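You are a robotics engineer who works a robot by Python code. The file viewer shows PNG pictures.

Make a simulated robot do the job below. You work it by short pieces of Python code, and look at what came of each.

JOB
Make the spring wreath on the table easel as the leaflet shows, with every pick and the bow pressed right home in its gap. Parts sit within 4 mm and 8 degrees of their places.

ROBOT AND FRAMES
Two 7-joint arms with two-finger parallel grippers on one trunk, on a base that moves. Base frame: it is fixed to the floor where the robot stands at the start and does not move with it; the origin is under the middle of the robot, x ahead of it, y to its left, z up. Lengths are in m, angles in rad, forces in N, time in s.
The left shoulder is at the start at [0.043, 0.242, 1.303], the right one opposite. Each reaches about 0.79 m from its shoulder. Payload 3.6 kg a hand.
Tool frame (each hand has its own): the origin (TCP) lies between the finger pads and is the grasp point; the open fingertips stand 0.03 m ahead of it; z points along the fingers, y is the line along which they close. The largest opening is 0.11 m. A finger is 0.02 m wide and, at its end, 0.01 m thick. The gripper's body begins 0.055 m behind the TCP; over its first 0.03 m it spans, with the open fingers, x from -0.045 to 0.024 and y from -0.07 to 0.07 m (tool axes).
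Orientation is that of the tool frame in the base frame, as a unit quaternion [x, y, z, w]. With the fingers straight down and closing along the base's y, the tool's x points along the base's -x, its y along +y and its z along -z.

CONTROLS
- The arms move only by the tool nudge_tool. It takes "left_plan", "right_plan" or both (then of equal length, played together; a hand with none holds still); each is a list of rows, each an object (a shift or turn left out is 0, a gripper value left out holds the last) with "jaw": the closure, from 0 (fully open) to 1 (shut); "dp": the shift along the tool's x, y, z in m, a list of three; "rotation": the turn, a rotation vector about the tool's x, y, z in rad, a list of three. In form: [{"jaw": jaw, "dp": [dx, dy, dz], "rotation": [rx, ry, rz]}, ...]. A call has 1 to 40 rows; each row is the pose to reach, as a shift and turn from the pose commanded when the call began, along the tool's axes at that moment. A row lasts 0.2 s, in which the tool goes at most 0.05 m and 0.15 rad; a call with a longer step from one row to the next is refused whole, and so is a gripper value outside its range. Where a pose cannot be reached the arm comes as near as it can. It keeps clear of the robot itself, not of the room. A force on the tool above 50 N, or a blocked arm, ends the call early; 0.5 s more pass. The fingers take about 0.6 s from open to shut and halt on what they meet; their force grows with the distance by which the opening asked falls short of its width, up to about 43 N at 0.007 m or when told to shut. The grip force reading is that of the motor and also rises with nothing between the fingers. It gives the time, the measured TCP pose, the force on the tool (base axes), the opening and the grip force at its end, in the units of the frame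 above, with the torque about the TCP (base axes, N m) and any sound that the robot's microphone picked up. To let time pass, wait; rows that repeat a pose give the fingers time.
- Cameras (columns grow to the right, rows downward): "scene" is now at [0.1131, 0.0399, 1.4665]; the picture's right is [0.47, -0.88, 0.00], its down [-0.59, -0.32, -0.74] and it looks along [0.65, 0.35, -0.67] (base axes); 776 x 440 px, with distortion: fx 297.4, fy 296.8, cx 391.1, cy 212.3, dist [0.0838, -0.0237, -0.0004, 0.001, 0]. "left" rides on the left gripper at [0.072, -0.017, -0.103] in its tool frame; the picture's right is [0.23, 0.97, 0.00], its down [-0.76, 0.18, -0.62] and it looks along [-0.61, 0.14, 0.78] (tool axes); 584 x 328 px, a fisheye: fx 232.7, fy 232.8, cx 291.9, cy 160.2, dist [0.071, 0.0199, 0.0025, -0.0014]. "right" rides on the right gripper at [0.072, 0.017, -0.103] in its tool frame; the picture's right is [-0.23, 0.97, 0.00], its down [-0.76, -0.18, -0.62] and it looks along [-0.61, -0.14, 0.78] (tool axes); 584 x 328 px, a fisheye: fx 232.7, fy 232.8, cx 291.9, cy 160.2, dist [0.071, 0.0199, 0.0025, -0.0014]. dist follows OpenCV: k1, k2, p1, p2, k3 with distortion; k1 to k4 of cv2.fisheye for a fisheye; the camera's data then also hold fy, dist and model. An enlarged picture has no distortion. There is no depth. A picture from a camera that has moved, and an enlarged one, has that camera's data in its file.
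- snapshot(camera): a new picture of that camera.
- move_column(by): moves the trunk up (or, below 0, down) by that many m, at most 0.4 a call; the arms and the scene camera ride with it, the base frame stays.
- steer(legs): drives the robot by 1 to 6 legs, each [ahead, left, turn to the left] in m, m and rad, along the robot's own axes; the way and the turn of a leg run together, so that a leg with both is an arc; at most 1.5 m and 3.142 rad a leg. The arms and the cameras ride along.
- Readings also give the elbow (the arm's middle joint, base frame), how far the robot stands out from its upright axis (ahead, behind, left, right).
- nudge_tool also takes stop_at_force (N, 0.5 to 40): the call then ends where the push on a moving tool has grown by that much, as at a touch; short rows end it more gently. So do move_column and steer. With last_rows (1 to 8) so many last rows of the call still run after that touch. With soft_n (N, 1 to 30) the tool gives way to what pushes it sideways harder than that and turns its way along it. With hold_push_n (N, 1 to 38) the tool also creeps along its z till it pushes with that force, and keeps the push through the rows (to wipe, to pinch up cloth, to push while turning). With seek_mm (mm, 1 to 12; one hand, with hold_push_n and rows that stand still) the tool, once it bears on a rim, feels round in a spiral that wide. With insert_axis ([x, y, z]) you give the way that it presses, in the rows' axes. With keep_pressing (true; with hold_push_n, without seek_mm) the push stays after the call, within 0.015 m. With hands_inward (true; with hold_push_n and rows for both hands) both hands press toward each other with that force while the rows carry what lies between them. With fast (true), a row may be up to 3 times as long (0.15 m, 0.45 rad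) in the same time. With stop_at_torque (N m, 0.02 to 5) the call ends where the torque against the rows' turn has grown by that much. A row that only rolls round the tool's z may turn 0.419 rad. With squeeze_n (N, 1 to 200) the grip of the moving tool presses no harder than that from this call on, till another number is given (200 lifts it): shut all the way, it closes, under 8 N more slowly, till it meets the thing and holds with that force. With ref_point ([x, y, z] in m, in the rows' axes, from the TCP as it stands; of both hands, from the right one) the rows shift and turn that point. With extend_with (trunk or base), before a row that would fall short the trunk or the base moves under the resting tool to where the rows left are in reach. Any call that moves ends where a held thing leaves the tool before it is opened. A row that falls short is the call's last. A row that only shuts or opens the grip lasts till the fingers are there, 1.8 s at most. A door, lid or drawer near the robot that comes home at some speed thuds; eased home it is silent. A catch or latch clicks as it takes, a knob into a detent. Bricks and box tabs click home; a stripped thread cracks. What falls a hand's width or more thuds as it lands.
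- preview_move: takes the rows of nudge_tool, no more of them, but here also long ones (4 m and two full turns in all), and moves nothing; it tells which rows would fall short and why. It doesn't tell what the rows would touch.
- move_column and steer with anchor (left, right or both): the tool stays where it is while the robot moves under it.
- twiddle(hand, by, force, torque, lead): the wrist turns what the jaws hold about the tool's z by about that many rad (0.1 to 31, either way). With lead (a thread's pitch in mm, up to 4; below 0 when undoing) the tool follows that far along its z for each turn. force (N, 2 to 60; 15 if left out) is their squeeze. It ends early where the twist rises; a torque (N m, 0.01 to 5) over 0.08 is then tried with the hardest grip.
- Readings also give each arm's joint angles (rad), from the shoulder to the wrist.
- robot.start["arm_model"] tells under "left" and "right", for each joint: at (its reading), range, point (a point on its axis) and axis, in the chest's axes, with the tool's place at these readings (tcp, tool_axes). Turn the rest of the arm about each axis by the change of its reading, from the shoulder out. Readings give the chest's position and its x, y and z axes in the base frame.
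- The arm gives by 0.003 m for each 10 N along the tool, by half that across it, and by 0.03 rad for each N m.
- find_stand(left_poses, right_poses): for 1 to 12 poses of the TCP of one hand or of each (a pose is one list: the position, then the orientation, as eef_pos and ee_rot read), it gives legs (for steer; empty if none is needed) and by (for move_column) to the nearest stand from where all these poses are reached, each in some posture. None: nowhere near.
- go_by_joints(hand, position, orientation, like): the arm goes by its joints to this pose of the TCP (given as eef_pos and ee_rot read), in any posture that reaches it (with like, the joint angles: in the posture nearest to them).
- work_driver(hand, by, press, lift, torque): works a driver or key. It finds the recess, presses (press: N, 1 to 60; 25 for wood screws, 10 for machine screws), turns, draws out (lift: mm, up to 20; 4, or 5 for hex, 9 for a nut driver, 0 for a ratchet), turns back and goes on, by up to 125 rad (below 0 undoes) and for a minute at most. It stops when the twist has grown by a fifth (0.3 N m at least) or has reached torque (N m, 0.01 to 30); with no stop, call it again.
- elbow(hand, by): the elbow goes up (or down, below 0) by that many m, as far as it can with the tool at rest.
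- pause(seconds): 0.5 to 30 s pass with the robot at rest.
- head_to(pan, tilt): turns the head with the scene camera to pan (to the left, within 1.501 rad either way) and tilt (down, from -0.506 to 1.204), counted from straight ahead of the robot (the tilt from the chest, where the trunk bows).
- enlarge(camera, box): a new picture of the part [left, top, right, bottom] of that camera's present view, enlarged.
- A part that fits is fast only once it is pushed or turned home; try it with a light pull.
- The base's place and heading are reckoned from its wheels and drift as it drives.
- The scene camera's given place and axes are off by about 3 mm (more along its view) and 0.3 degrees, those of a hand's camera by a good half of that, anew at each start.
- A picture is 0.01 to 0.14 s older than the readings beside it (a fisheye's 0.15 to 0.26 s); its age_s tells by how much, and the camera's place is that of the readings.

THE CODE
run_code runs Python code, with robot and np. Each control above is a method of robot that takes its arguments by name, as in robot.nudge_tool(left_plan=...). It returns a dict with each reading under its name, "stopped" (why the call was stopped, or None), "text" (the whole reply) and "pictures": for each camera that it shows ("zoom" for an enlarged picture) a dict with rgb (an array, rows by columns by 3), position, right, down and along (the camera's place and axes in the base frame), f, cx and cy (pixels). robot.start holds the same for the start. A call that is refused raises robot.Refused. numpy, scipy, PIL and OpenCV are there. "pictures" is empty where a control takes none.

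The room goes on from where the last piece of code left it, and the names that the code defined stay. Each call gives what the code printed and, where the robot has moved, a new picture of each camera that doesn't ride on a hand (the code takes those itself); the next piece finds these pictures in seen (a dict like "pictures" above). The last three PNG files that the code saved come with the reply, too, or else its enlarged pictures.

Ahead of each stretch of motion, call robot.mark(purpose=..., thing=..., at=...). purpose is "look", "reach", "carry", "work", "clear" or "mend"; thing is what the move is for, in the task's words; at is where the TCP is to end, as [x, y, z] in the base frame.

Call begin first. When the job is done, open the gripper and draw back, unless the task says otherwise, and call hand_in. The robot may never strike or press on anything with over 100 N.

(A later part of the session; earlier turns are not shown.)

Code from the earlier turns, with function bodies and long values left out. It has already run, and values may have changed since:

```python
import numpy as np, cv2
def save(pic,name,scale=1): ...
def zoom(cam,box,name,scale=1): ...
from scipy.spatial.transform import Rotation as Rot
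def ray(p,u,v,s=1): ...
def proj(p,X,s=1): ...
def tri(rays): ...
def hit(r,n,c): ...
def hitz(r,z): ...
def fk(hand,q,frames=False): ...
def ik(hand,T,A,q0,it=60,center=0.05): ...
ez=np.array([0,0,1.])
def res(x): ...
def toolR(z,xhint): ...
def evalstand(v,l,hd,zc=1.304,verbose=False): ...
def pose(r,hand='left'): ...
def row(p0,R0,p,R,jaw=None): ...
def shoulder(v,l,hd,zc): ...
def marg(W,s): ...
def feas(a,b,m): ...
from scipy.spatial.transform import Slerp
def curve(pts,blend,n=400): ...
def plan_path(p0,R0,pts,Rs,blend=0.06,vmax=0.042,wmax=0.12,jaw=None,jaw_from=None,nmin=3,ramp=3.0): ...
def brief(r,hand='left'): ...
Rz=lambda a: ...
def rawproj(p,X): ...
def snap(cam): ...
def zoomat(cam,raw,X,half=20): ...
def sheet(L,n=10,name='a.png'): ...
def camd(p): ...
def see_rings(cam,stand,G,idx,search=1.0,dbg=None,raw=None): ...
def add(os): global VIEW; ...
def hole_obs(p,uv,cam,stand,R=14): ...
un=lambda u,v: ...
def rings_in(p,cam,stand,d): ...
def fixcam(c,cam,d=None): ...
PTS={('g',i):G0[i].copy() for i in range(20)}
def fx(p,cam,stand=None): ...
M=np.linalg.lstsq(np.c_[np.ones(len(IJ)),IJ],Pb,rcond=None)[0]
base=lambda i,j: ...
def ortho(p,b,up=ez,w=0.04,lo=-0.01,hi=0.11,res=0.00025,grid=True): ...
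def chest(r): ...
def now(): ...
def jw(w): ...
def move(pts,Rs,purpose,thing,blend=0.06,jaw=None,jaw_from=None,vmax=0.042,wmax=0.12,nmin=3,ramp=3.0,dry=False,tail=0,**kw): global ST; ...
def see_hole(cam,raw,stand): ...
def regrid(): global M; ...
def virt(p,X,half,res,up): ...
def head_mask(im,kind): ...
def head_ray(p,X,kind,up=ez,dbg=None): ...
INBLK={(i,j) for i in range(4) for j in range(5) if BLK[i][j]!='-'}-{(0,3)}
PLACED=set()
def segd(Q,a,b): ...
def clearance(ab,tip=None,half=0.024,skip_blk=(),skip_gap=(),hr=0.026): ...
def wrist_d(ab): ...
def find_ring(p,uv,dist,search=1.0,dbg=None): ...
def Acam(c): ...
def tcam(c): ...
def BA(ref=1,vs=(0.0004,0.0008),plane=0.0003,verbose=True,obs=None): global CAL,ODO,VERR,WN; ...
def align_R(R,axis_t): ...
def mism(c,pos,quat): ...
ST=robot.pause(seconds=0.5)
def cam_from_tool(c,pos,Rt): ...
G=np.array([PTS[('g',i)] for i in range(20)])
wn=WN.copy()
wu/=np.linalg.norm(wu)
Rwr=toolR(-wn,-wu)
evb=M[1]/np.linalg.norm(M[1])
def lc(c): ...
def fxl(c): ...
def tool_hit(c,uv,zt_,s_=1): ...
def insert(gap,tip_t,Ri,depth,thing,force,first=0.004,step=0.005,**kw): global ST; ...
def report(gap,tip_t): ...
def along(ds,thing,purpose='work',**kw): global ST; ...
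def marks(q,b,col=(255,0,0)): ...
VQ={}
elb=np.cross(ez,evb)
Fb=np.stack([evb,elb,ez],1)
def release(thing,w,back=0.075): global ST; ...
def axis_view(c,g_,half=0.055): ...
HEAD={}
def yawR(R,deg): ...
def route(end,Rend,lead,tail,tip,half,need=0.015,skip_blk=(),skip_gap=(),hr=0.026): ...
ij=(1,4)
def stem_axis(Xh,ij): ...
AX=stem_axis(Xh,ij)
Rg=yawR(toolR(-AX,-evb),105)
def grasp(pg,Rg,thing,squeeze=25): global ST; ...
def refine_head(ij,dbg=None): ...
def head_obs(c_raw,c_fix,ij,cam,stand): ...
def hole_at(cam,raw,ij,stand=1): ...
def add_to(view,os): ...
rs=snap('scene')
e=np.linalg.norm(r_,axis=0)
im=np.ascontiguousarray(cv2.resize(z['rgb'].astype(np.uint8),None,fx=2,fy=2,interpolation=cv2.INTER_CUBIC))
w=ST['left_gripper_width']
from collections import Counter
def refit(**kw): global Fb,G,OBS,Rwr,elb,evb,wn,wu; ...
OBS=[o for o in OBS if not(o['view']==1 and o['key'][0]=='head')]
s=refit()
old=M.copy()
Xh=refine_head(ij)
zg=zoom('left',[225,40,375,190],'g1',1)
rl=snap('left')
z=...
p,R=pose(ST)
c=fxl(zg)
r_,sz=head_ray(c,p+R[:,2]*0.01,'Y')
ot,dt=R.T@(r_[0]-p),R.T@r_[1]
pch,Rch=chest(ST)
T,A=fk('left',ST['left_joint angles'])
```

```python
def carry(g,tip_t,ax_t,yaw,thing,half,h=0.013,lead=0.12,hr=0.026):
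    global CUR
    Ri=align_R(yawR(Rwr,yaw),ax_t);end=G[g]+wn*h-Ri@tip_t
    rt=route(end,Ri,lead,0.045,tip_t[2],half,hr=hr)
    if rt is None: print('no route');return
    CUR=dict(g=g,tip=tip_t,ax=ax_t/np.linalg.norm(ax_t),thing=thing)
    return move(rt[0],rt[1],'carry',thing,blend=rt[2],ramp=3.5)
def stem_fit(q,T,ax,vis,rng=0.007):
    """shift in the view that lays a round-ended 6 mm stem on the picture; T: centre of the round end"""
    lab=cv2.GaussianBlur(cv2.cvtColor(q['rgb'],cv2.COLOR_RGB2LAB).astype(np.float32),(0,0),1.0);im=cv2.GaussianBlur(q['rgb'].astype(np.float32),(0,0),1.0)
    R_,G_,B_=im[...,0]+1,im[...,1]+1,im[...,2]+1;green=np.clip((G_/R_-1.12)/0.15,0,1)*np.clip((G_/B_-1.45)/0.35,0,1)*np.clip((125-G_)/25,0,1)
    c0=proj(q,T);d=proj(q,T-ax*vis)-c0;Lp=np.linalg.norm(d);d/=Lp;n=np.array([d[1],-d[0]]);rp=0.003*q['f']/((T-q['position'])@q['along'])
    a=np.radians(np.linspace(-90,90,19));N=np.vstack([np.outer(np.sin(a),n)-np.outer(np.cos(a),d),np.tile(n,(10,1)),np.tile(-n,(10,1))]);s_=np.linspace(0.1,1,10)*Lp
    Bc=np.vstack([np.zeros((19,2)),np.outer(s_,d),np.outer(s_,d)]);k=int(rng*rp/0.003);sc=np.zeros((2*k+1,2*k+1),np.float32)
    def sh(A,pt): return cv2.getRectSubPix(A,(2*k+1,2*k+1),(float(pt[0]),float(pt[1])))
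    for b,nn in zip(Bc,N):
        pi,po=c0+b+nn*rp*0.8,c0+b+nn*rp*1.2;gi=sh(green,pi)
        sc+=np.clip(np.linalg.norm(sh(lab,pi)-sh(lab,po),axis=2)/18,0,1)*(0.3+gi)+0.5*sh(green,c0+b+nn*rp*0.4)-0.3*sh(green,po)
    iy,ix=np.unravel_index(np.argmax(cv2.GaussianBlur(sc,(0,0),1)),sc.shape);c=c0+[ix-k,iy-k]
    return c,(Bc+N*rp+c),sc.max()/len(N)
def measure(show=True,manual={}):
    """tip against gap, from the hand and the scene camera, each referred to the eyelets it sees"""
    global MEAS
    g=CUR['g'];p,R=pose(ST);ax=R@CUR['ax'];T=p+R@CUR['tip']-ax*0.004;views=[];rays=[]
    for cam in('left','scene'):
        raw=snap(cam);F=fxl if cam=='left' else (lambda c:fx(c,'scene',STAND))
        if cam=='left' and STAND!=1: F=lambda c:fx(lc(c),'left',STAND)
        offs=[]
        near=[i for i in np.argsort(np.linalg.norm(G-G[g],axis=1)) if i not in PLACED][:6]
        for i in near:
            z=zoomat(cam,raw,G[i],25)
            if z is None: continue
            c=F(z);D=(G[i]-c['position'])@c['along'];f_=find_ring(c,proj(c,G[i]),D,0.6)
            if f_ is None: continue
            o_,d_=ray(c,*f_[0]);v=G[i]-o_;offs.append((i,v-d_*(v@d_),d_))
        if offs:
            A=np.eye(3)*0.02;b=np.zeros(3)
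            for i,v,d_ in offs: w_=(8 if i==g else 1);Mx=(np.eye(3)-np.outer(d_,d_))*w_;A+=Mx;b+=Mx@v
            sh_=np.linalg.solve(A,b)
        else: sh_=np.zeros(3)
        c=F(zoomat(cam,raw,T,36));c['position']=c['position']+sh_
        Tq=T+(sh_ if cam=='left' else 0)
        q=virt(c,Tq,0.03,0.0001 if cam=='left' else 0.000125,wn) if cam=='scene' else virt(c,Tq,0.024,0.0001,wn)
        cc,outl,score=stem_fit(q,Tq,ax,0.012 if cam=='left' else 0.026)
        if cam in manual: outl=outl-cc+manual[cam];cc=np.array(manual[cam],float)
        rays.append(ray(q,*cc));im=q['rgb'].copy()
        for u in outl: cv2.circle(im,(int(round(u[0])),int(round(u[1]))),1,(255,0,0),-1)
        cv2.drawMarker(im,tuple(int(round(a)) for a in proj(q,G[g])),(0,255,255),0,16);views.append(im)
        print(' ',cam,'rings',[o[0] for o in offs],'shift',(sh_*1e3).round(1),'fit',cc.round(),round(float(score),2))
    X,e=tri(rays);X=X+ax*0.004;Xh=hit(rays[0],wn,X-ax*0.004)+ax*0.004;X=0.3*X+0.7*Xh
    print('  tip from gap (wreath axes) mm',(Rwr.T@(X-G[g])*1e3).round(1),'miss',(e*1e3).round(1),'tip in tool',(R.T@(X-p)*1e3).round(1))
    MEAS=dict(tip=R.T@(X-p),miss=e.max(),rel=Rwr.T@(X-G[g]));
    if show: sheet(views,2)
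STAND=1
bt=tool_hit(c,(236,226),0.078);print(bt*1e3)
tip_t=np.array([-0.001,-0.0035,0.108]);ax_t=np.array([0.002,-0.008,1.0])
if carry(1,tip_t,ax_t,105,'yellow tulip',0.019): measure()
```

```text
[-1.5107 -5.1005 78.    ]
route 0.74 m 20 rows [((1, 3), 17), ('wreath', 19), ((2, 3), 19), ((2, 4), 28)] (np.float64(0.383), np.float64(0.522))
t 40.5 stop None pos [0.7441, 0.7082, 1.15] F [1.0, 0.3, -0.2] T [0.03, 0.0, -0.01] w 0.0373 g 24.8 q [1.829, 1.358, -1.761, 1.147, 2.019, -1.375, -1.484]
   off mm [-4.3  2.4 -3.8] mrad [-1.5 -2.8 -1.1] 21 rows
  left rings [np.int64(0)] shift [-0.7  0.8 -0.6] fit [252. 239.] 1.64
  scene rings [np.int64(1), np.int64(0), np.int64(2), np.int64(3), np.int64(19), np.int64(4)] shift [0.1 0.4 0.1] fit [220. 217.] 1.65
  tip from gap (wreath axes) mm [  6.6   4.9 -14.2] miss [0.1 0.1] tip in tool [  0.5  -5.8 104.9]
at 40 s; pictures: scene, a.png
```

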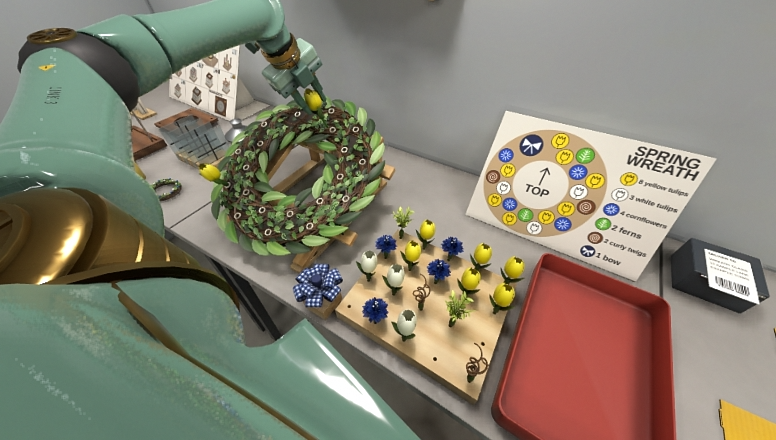

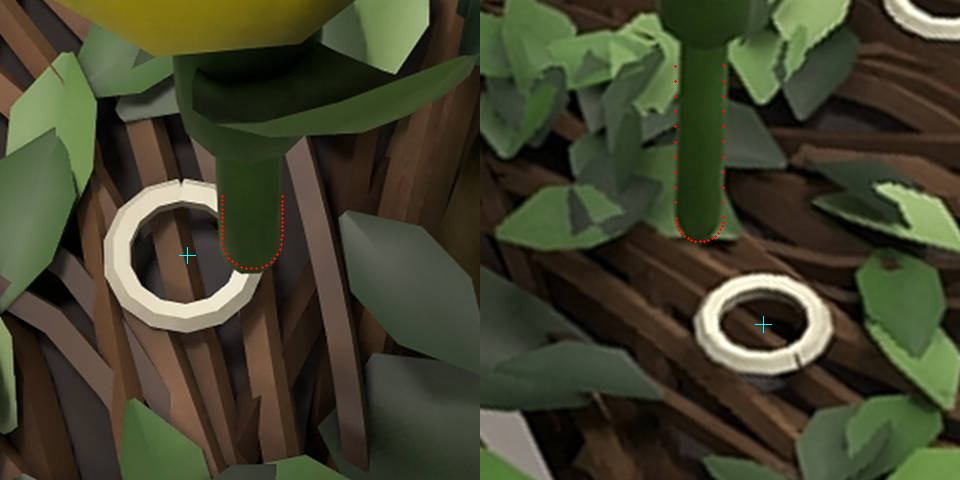

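```python
def to_mouth(h=0.003,bias=(0,0)):
    global ST
    g=CUR['g'];CUR['tip']=MEAS['tip'];p0,R0=pose(ST);h0_=-MEAS['rel'][2];gap=G[g]+Rwr@[bias[0],bias[1],0]
    T0=p0+R0@CUR['tip'];lat=(gap+wn*h0_)-T0
    rows=[row(p0,R0,p0+lat*a-wn*(h0_-h)*b,R0) for a,b in((0.6,0.1),(1,0.4),(1,0.8),(1,1))]
    robot.mark(purpose='carry',thing=CUR['thing'],at=(gap+wn*h-R0@CUR['tip']).tolist());ST=robot.nudge_tool(left_plan=rows);report(G[g],CUR['tip'])
to_mouth();measure()
```

```text
t 41.8 stop None | tip xy [-0.9 -0. ] depth -4.2 F(wreath axes) [0.6 0.7 0.2] T [-0.02 -0.04  0.02] w 0.0373 g 24.8 []
  left rings [np.int64(0)] shift [0.3 0.4 0.2] fit [226. 198.] 1.51
  scene rings [np.int64(0), np.int64(2), np.int64(3), np.int64(19), np.int64(4)] shift [0.2 0.4 0.1] fit [244. 242.] 1.53
  tip from gap (wreath axes) mm [-2.1 -3.4 -6.2] miss [1.3 1.3] tip in tool [ -2.4  -3.7 102.9]
at 42 s; pictures: scene, a.png
```

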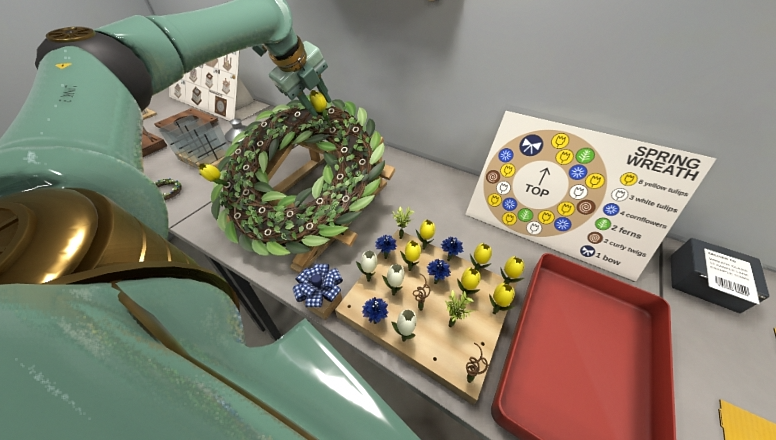

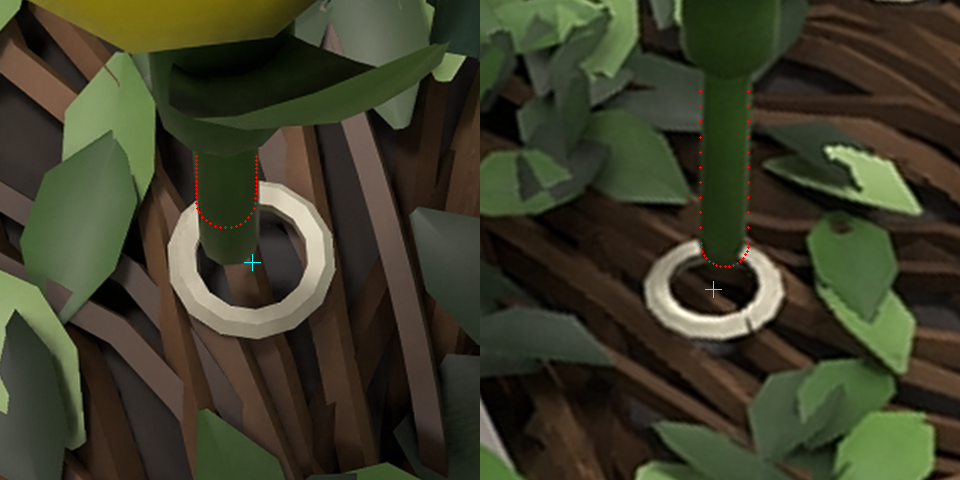

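```python
measure(show=False,manual={'left':(229,234),'scene':(242,242)})
def slide_in(depth=0.017,force=4.0):
    global ST
    g=CUR['g'];CUR['tip']=MEAS['tip'];p0,R0=pose(ST);h0_=-MEAS['rel'][2];lat=(G[g]+wn*h0_)-(p0+R0@CUR['tip']);n=max(1,int(np.ceil(np.linalg.norm(lat)/0.004)))
    hm=min(h0_,max(0.004,h0_-0.002*n));rows=[row(p0,R0,p0+lat*(k+1)/n-wn*(h0_-hm)*(k+1)/n,R0) for k in range(n)]
    m=int(np.ceil((hm+depth)/0.005));rows+=[row(p0,R0,p0+lat-wn*(h0_-h),R0) for h in np.linspace(hm,-depth,m+1)[1:]]
    robot.mark(purpose='work',thing=CUR['thing'],at=(G[g]-wn*depth-R0@CUR['tip']).tolist());ST=robot.nudge_tool(left_plan=rows,stop_at_force=force);report(G[g],CUR['tip'])
    return ST['stopped'] is None or depth_now()>0.012
def depth_now():
    p,R=pose(ST);return float((G[CUR['g']]-p-R@CUR['tip'])@wn)
def press(to=0.043,force=13.0):
    d0=depth_now();n=int(np.ceil((to-d0)/0.003));along(list(np.linspace(0,to-d0,n+1)[1:]),CUR['thing'],stop_at_force=force);report(G[CUR['g']],CUR['tip'])
def look_gap(g=None):
    g=CUR['g'] if g is None else g;L=[]
    for cam in('left','scene'):
        z=zoomat(cam,snap(cam),G[g]+wn*0.02,40);c=fx(lc(z) if cam=='left' else z,cam,STAND);L.append(virt(c,G[g]+wn*0.015,0.04,0.00016,wn)['rgb'])
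    sheet(L,2)
if slide_in(): press()
look_gap()
```

```text
left rings [np.int64(0)] shift [0.3 0.4 0.2] fit [229. 234.] 1.51
  scene rings [np.int64(0), np.int64(2), np.int64(3), np.int64(19), np.int64(4)] shift [0.2 0.3 0.1] fit [242. 242.] 1.57
  tip from gap (wreath axes) mm [-2.2 -0.5 -3.7] miss [0.6 0.6] tip in tool [  0.4  -4.4 105.5]
t 43.5 stop None | tip xy [-0.9 -0.1] depth 15.9 F(wreath axes) [-0.6  0.1 -2.6] T [-0.03 -0.03  0.  ] w 0.0373 g 24.9 []
t 46.1 stop stopped in row 10 (left hand): the force on the tool changed by as much as was asked; the commanded pose now lies on the row's line, as far along as the tool got | tip xy [-0.3  1.5] depth 34.4 F(wreath axes) [ 2.3  0.8 -5.3] T [-0.04  0.27 -0.  ] w 0.0372 g 23.6 [('heard', 'snap')]
at 46 s; pictures: scene, a.png
```

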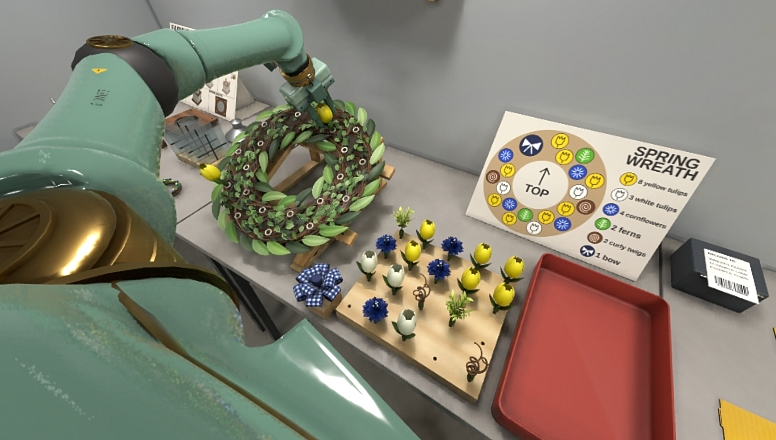

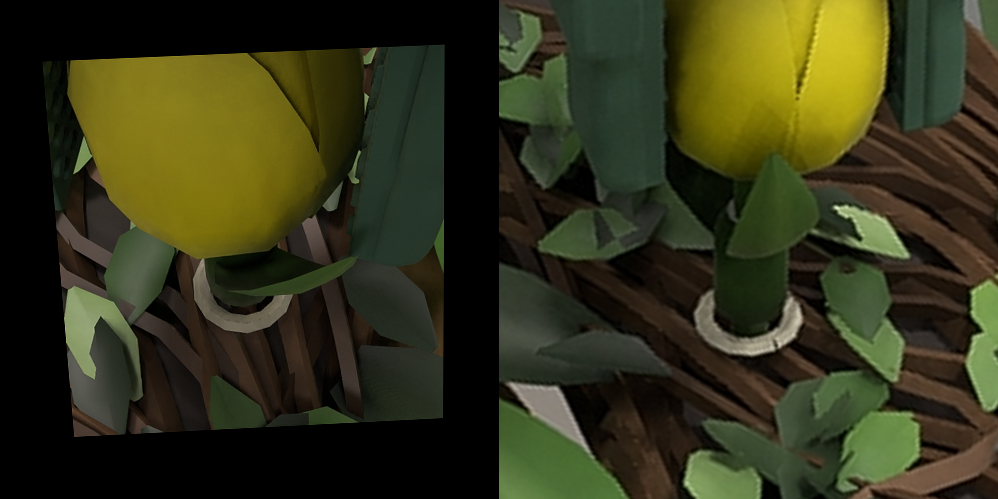

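```python
def pull(target=4.0):
    d0=depth_now();F=float(-np.array(ST['left_ft_force'])@wn);d=np.clip((target-F)*0.0004+0.0005,0.002,0.007)
    along([-d*0.6,-d,-d,-d],CUR['thing']);report(G[CUR['g']],CUR['tip']);F=float(-np.array(ST.get('left_mean force',ST['left_ft_force']))@wn)
    return F,depth_now()
def reach(ij,yaw,w,thing,above=0.075,Xh=None,ax=None):
    global AX,Rg,IJ_
    IJ_=ij;Xh=HEAD[ij] if Xh is None else Xh;AX=stem_axis(Xh,ij) if ax is None else ax;Rg=yawR(toolR(-AX,-evb),yaw)
    rt=route(Xh+AX*above,Rg,0,0.04,None,w/2)
    if rt is None: print('no route');return
    return move(rt[0],rt[1],'reach',thing,blend=rt[2],jaw=jw(w))
F,d=pull()
if F>1.5 and d>0.030:
    release('yellow tulip',0.048);PLACED.add(1)
    if reach((2,3),105,0.052,'yellow tulip'):
        dbg=[];Xh=refine_head((2,3),dbg);sheet(dbg,1)
```

```text
t 47.1 stop None | tip xy [ 0.6 -0.1] depth 34.0 F(wreath axes) [2.6 2.1 2.1] T [-0.06  0.28  0.01] w 0.0372 g 23.2 []
t 48.8 stop None pos [0.7383, 0.7018, 1.178] F [0.4, -0.3, 1.0] T [0.01, 0.01, -0.01] w 0.0482 g 0.1 q [1.843, 1.374, -1.677, 1.189, 2.014, -1.489, -1.408]
route 0.54 m 15 rows [(1, 18), ((2, 3), 24), ((3, 3), 27), ((1, 3), 35)] (np.float64(0.404), np.float64(0.503))
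t 52.9 stop None pos [0.7087, 0.2131, 0.9989] F [0.5, -0.4, 0.3] T [-0.02, 0.05, -0.02] w 0.0523 g 0.1 q [1.587, 0.552, -1.887, 1.667, 1.946, -1.478, -0.099]
   off mm [ 0.6 -0.7 -0.5] mrad [ 0.8  0.7 -0.8] 15 rows
head refined by [ 1.9 -0.9  0. ] [36. 40.]
at 53 s; pictures: scene, a.png
```

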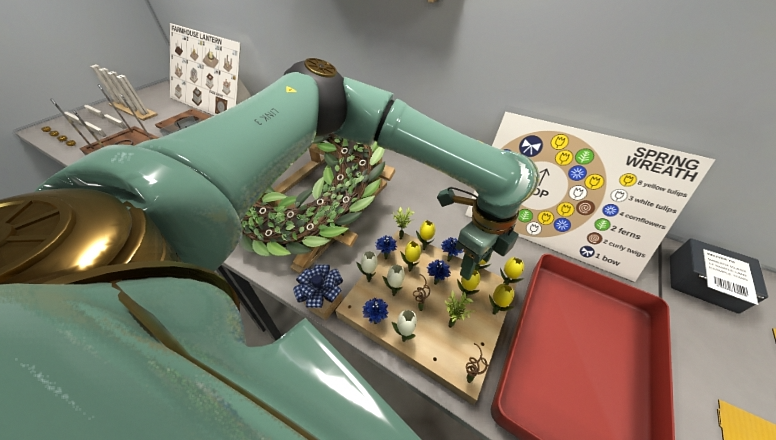

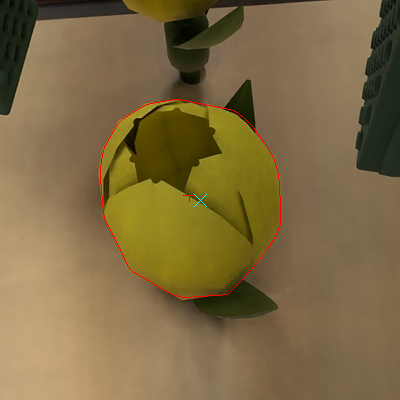

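```python
TIP_T=np.array([0.0004,-0.005,0.1055]);AX_T=np.array([0.004,-0.02,1.0])
grasp(Xh+AX*0.010,Rg,'yellow tulip');INBLK.discard(IJ_)
if 0.033<ST['left_gripper_width']<0.041:
    if carry(9,TIP_T,AX_T,105,'yellow tulip',0.019): measure()
```

```text
t 55.2 stop None pos [0.7106, 0.2133, 0.9357] F [-1.2, 0.4, 0.3] T [0.09, 0.07, -0.03] w 0.0376 g 24.8 q [1.466, 0.51, -1.918, 1.56, 1.824, -1.36, -0.173]
   off in tool mm [ 0.4  1.7 -1.3] 
route 0.63 m 18 rows [('wreath', 18), ((2, 2), 20), ((3, 3), 30), ((2, 1), 33)] (np.float64(0.288), np.float64(0.457))
t 59.2 stop None pos [0.5258, 0.6319, 1.0509] F [0.0, 0.0, 0.1] T [0.03, 0.02, 0.01] w 0.0374 g 24.0 q [2.11, 2.192, -2.075, 2.086, 1.625, -1.398, -1.281]
   off mm [-1.1  0.7  2.3] mrad [ 0.4 -1.7  8.9] 18 rows
  left rings [np.int64(10)] shift [-0.5  0.5 -0.2] fit [235. 228.] 1.71
  scene rings [np.int64(9), np.int64(8), np.int64(10), np.int64(11), np.int64(7), np.int64(6)] shift [-0.2 -0.2  0.7] fit [243. 249.] 1.78
  tip from gap (wreath axes) mm [ -0.1   0.4 -14.8] miss [0.2 0.2] tip in tool [ -0.5  -4.8 106.2]
at 59 s; pictures: scene, a.png
```

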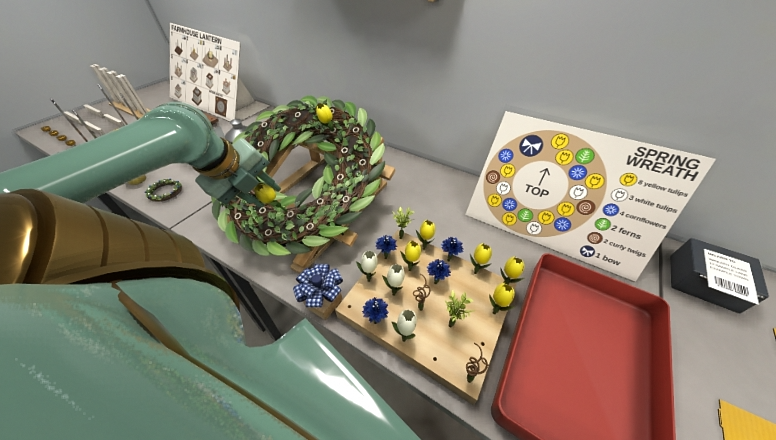

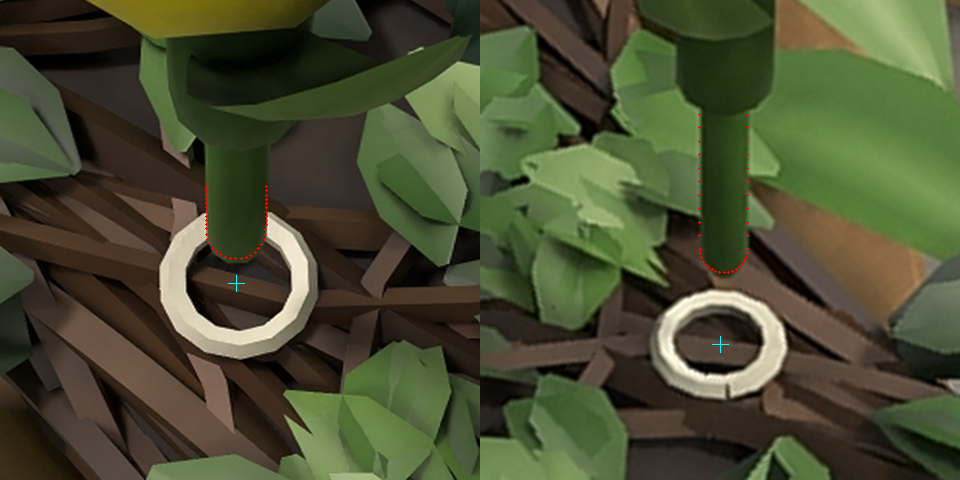

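```python
def seat(w_open):
    if not slide_in(): print('met the rim');look_gap();return False
    press();snapped=ST.get('heard')
    if not snapped or depth_now()<0.030: print('no snap');look_gap();return False
    F,d=pull()
    if F<1.0 or d<0.029: print('pull doubtful');look_gap();return False
    look_gap();release(CUR['thing'],w_open);PLACED.add(CUR['g']);return True
if seat(0.048):
    b=base(1,3);Xf=b+Fb@[0.001,-0.004,0.08];axf=Fb@[0.02,-0.015,1];axf/=np.linalg.norm(axf)
    if reach((1,3),92,0.082,'fern',above=0.068,Xh=Xf,ax=axf):
        rl=snap('left');zf=zoomat('left',rl,b+ez*0.06,75);save(zf,'b.png',2)
```

```text
t 61.3 stop stopped in row 7 (left hand): the force on the tool changed by as much as was asked; the commanded pose now lies on the row's line, as far along as the tool got | tip xy [ 0.5 -1.6] depth 14.3 F(wreath axes) [-1.  -0.8  2.5] T [ 0.06 -0.1   0.04] w 0.0373 g 22.5 []
t 63.9 stop stopped in row 10 (left hand): the force on the tool changed by as much as was asked; the commanded pose now lies on the row's line, as far along as the tool got | tip xy [0.5 1.2] depth 32.8 F(wreath axes) [-1.3  0.8 -1.2] T [-0.    0.01 -0.02] w 0.037 g 22.8 [('heard', 'snap')]
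t 64.8 stop None | tip xy [0.7 1. ] depth 32.8 F(wreath axes) [-1.7  1.3  2.2] T [-0.06 -0.09  0.  ] w 0.037 g 22.9 []
t 66.7 stop None pos [0.5139, 0.6305, 1.0751] F [0.2, -0.4, 0.7] T [0.02, 0.04, 0.01] w 0.048 g 0.0 q [2.049, 2.225, -1.957, 2.135, 1.7, -1.45, -1.274]
route 0.48 m 14 rows [(9, 20), ((1, 3), 37), ((2, 4), 46), ((0, 4), 51)] (np.float64(0.282), np.float64(0.366))
t 70.0 stop None pos [0.6286, 0.1949, 1.0019] F [-0.2, 0.2, -0.1] T [-0.02, -0.03, 0.01] w 0.0824 g 0.0 q [1.712, 0.545, -2.051, 1.976, 1.874, -1.368, 0.386]
   off mm [-2.4 -1.4 -1.8] mrad [0.6 9.8 0.1] 14 rows
at 70 s; pictures: scene, a.png, b.png
```

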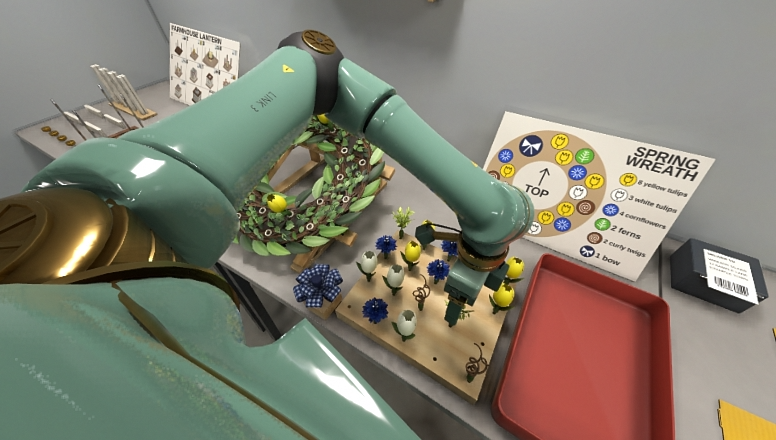

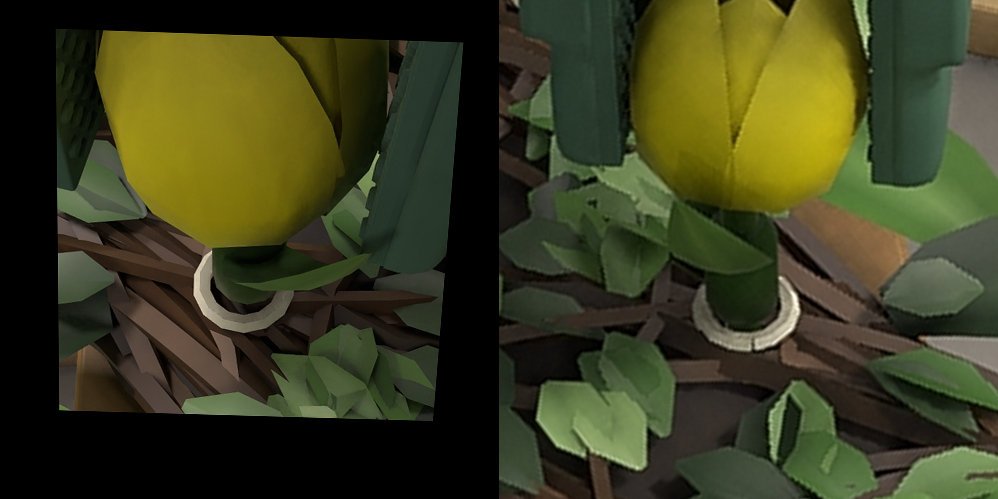

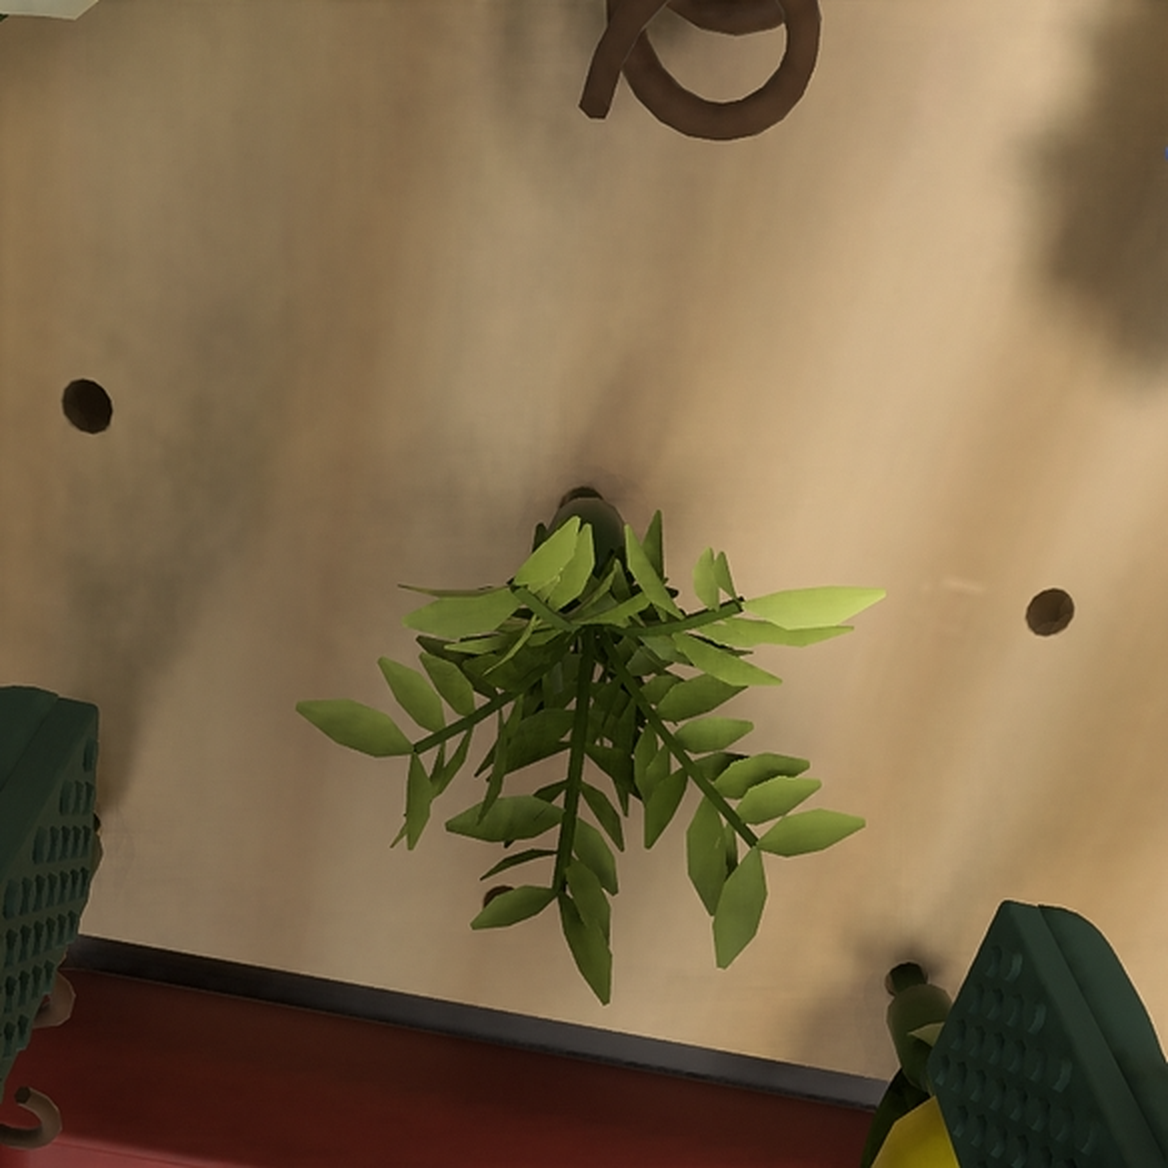

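```python
c=fxl(zf);A_,B_,C_=VQ[(1,3)]
print('holes',[(Fb.T@(hitz(ray(c,*uv,2),M[0,2])-base(*q))*1e3).round(1) for uv,q in(((87,406),(0,3)),((1050,611),(2,3)))])
dsh=np.mean([base(*q)-hitz(ray(c,*uv,2),M[0,2]) for uv,q in(((87,406),(0,3)),((1050,611),(2,3)))],0);c2=dict(c,position=c['position']+dsh)
for nm,bb,uv in [('F end',(268,290),(414,751)),('F tip',(255,335),(297,707)),('RB end',(307,88),(758,848)),('RB tipA',(278,28),(864,822)),('RB tipB',(381,89),(722,967)),('LB end',(182,122),(742,604)),('LB tip',(168,58),(885,593)),('R end',(370,203),(558,890)),('R tip',(428,157),(606,1003)),('LF end',(172,207),(514,587))]:
    X,e=tri([ray(B_,*bb),ray(c2,*uv,2)]);print(nm,(Fb.T@(X-b)*1e3).round(1),(e*1e3).round(1))
```

```text
holes [array([ 1.8, -0.8,  0. ]), array([ 0.5, -0.8,  0. ])]
F end [-18.2  -7.7  80.1] [1.1 1.1]
F tip [-30.6  -5.4  82.8] [0.3 0.3]
RB end [22.6 -9.7 86.3] [0.2 0.2]
RB tipA [32.4 -2.6 91. ] [0.7 0.7]
RB tipB [ 22.3 -24.1  89. ] [0.4 0.4]
LB end [14.6 14.4 81.5] [0.7 0.7]
LB tip [28.7 18.8 82.1] [0.5 0.5]
R end [  2.6 -24.   78.1] [0.7 0.7]
R tip [ 10.7 -34.5  84.3] [0.5 0.5]
LF end [-9.3 13.5 89.8] [1.1 1.1]
at 70 s; pictures: none, as the robot has not moved
```

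```python
Rg=yawR(toolR(-axf,-evb),89);pg=b+Fb@[0.001,-0.003,0.078]-dsh
grasp(pg,Rg,'fern',squeeze=15)
rl=snap('left');zf=zoomat('left',rl,b+ez*0.06,85);save(zf,'b.png',2)
rs=snap('scene');save(zoomat('scene',rs,b+ez*0.05,36),'a.png')
```

```text
t 73.3 stop None pos [0.6297, 0.1964, 0.9345] F [-0.5, 0.2, 2.3] T [0.02, 0.03, -0.01] w 0.0621 g 12.5 q [1.569, 0.496, -2.103, 1.868, 1.7, -1.264, 0.414]
   off in tool mm [-0.9 -1.1 -0.7]
at 73 s; pictures: scene, b.png, a.png
```

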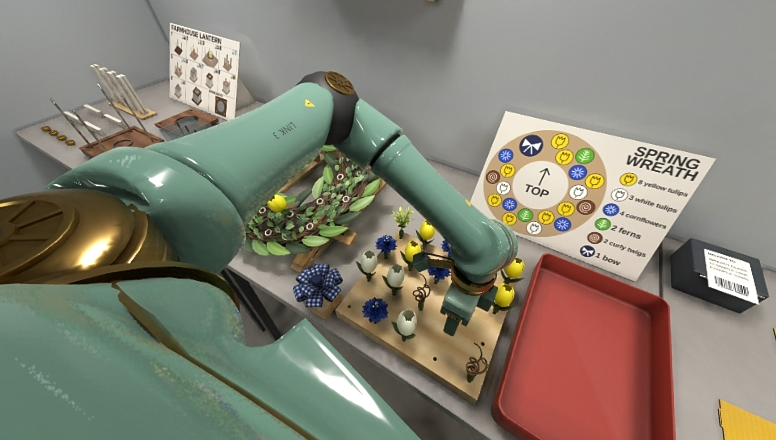

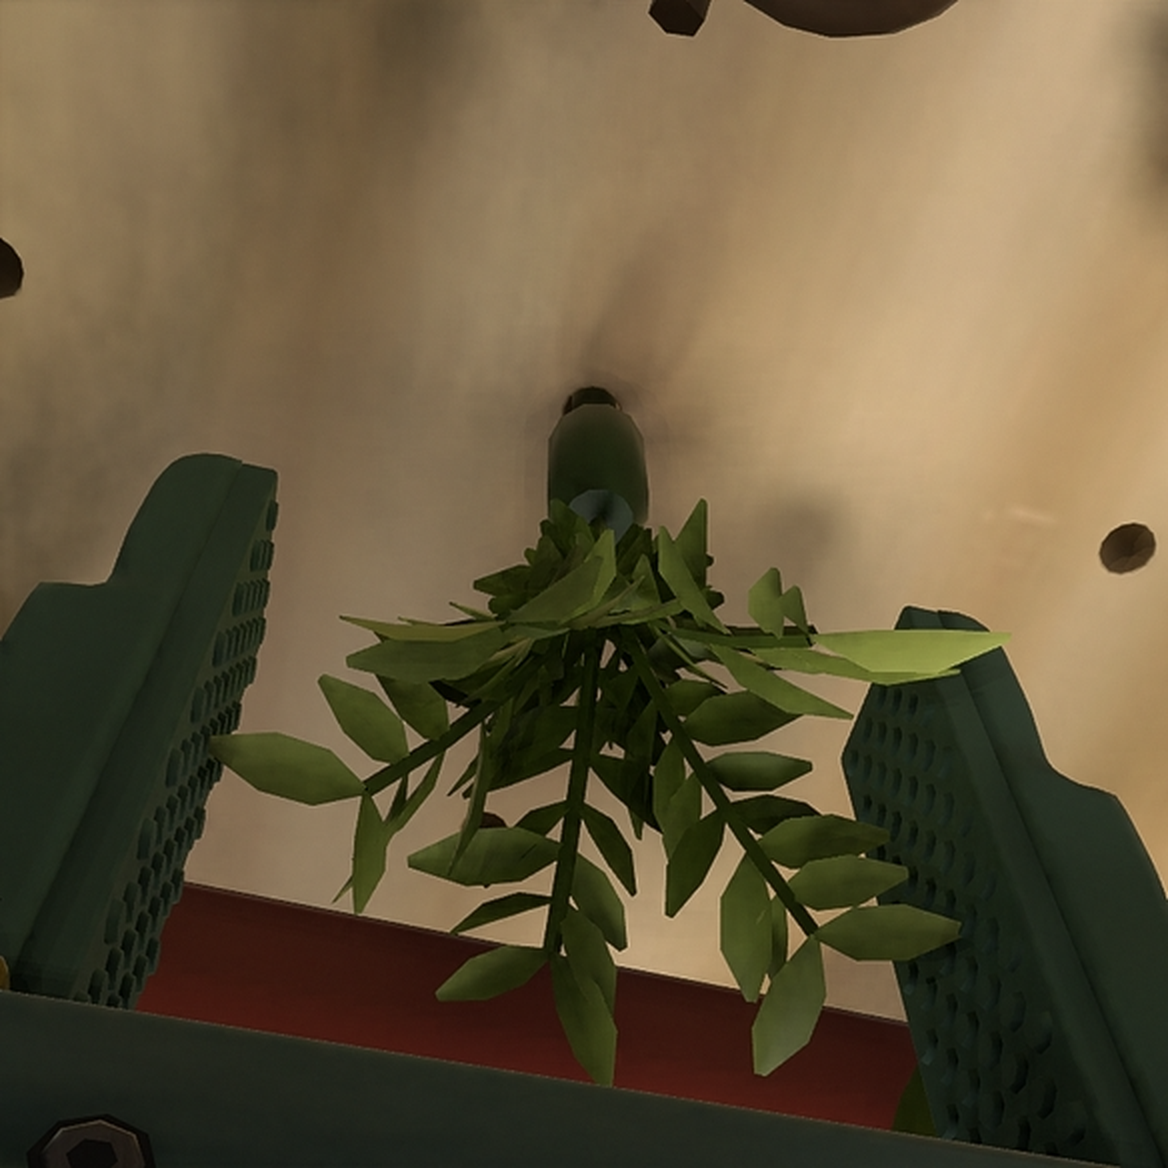

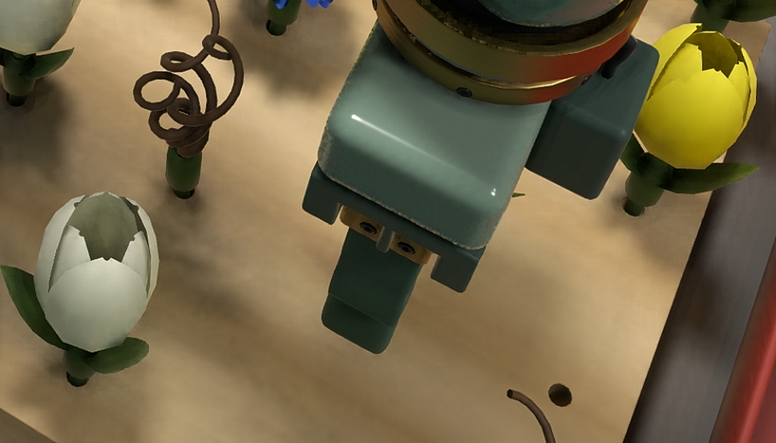

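```python
c=fxl(zf);a1=tool_hit(c,(593,407),0.078,2);a2=tool_hit(c,(603,513),0.051,2);print(a1*1e3,a2*1e3)
INBLK.discard((1,3))
def carry(g,tip_t,ax_t,yaw,thing,half,h=0.013,lead=0.12,hr=0.026,**kw):
    global CUR
    Ri=align_R(yawR(Rwr,yaw),ax_t);end=G[g]+wn*h-Ri@tip_t
    rt=route(end,Ri,lead,0.045,tip_t[2],half,hr=hr)
    if rt is None: print('no route');return
    CUR=dict(g=g,tip=tip_t,ax=ax_t/np.linalg.norm(ax_t),thing=thing)
    return move(rt[0],rt[1],'carry',thing,blend=rt[2],ramp=3.5,**kw)
tip_t=np.array([a1[0],a1[1],0.1045])
if carry(11,tip_t,np.array([0,0,1.]),90,'fern',0.031,h=0.016,hr=0.035,squeeze_n=22): measure()
```

```text
[ 4.5697  0.8935 78.    ] [ 2.6732  2.2089 51.    ]
route 0.76 m 21 rows [((1, 2), 15), (9, 25), ('wreath', 48), ((1, 1), 49)] (np.float64(0.275), np.float64(0.389))
t 77.8 stop None pos [0.4876, 0.6995, 1.038] F [0.5, 0.2, -0.9] T [-0.01, -0.03, 0.0] w 0.0619 g 20.4 q [2.525, 2.396, -2.063, 1.868, 1.703, -1.82, -1.26]
   off mm [-3.2  1.  -2. ] mrad [-4.5  0.   1.9] 21 rows
  left rings [np.int64(11), np.int64(12), np.int64(13)] shift [-0.6 -1.3  6.5] fit [242. 212.] 1.74
  scene rings [np.int64(11), np.int64(10), np.int64(12), np.int64(13), np.int64(8), np.int64(7)] shift [-0.   0.   0.4] fit [254. 266.] 1.71
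  tip from gap (wreath axes) mm [  1.   -4.6 -16.8] miss [0.8 0.8] tip in tool [ -1.2   3.5 103.1]
at 78 s; pictures: scene, a.png
```

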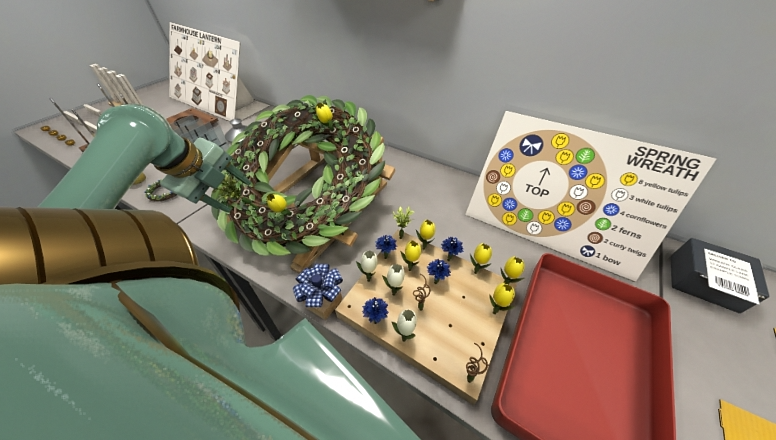

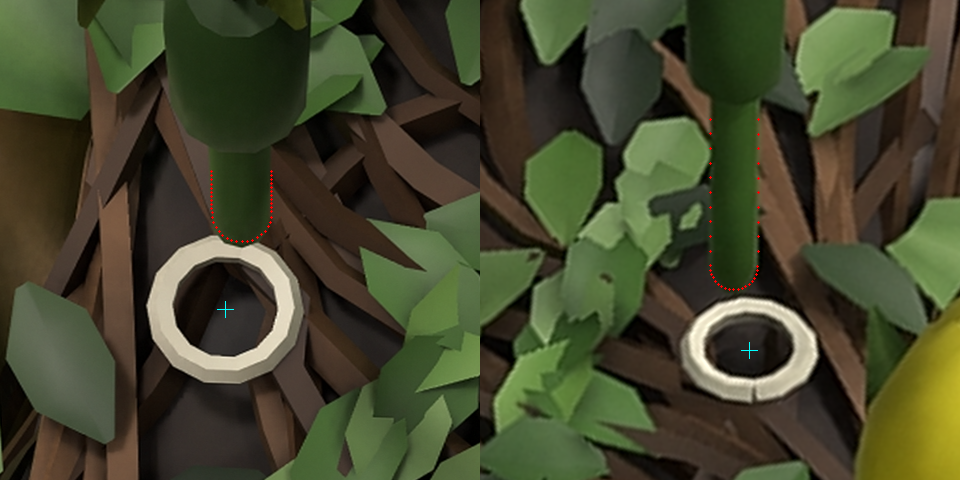

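```python
ST=robot.pause(seconds=0.5);brief(ST);measure()
```

```text
t 78.3 stop None pos [0.4874, 0.6994, 1.0381] F [0.5, 1.2, 0.4] T [0.0, -0.03, -0.01] w 0.0619 g 20.5 q [2.525, 2.396, -2.061, 1.869, 1.703, -1.82, -1.26]
  left rings [np.int64(12), np.int64(13)] shift [0.8 0.3 0.2] fit [241. 212.] 1.72
  scene rings [np.int64(11), np.int64(10), np.int64(12), np.int64(13), np.int64(8), np.int64(7)] shift [-0.  -0.   0.5] fit [253. 266.] 1.69
  tip from gap (wreath axes) mm [  2.2  -2.1 -14. ] miss [0.1 0.1] tip in tool [  1.3   2.4 106.1]
at 78 s; pictures: scene, a.png
```

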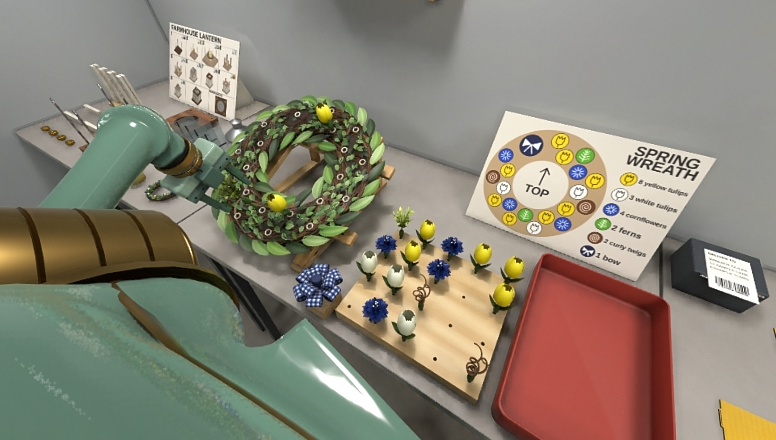

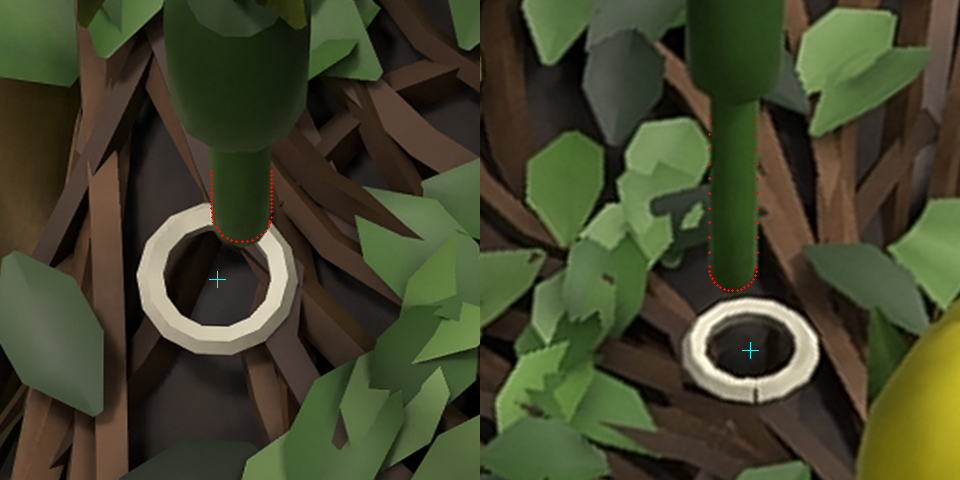

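```python
def plan_path(p0,R0,pts,Rs,blend=0.06,vmax=0.042,wmax=0.12,jaw=None,jaw_from=None,nmin=3,ramp=3.0,soft=True):
    C,par=curve([p0]+list(pts),blend)
    sl=Slerp(np.arange(len(pts)+1),Rot.from_matrix(np.array([R0]+list(Rs))));Q=sl(np.clip(par,0,len(pts)))
    cost=np.maximum(np.linalg.norm(np.diff(C,axis=0),axis=1)/vmax,(Q[:-1].inv()*Q[1:]).magnitude()/wmax)
    U=np.r_[0,np.cumsum(cost)]+np.arange(len(C))*1e-9
    up=[0.3,0.7];dn=[0.75,0.42,0.17,0.05,0.012] if soft else [0.7,0.35,0.1]
    w=np.array(up+[1]*max(0,int(np.ceil(U[-1]-sum(up)-sum(dn))))+dn);u=np.cumsum(w)/w.sum()*U[-1]
    idx=np.interp(u,U,np.arange(len(C)));rows=[];abs_=[]
    for k in idx:
        p=np.array([np.interp(k,np.arange(len(C)),C[:,j]) for j in range(3)]);pa=np.interp(k,np.arange(len(C)),par)
        R=sl(np.clip(pa,0,len(pts))).as_matrix()
        rows.append(row(p0,R0,p,R,jaw if (jaw is not None and (jaw_from is None or pa>=jaw_from)) else None));abs_.append((p,R))
    return rows,abs_
def grasp(pg,Rg,thing,squeeze=25):
    global ST
    p0,R0=pose(ST)
    rows,_=plan_path(p0,R0,[pg-Rg[:,2]*0.04,pg],[Rg,Rg],blend=0.02,vmax=0.03,soft=False)
    rows.append(dict(rows[-1],jaw=1.0))
    pv=robot.preview_move(left_plan=rows)['text']
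    if 'every row is in reach' not in pv: print(pv);return
    robot.mark(purpose='reach',thing=thing,at=pg.tolist())
    ST=robot.nudge_tool(left_plan=rows,squeeze_n=squeeze);brief(ST);p,R=pose(ST);print('   off in tool mm',(Rg.T@(p-pg)*1e3).round(1),ST.get('heard',''))
    return ST
rl=snap('left');oa=see_rings('left',1,G,[i for i in range(20) if i not in PLACED],0.6,None,rl);print(list(oa));add([(o[0],o[1],o[2],lc(o[3]),o[4]) for o in oa.values()])
ok=seat(0.074)
```

```text
[0, 3, 12, 13, 19]
t 80.1 stop None | tip xy [-1.2 -0.1] depth 18.0 F(wreath axes) [ 2.1 -0.4 -1.9] T [0.04 0.18 0.01] w 0.0619 g 20.3 []
t 82.5 stop stopped in row 9 (left hand): the force on the tool changed by as much as was asked; the commanded pose now lies on the row's line, as far along as the tool got | tip xy [-0.9  0.2] depth 36.9 F(wreath axes) [ 4.2  0.4 -5.3] T [-0.03  0.35 -0.01] w 0.0619 g 20.4 [('heard', 'snap')]
t 83.4 stop None | tip xy [-0.8 -0.2] depth 36.8 F(wreath axes) [4.3 0.1 1.3] T [ 0.01  0.33 -0.02] w 0.0619 g 20.5 []
t 85.6 stop None pos [0.4782, 0.7009, 1.0647] F [-0.6, 0.4, 0.0] T [0.02, 0.02, 0.01] w 0.0741 g 0.0 q [2.325, 2.33, -1.96, 1.895, 1.794, -1.731, -1.244]
at 86 s; pictures: scene, a.png
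```

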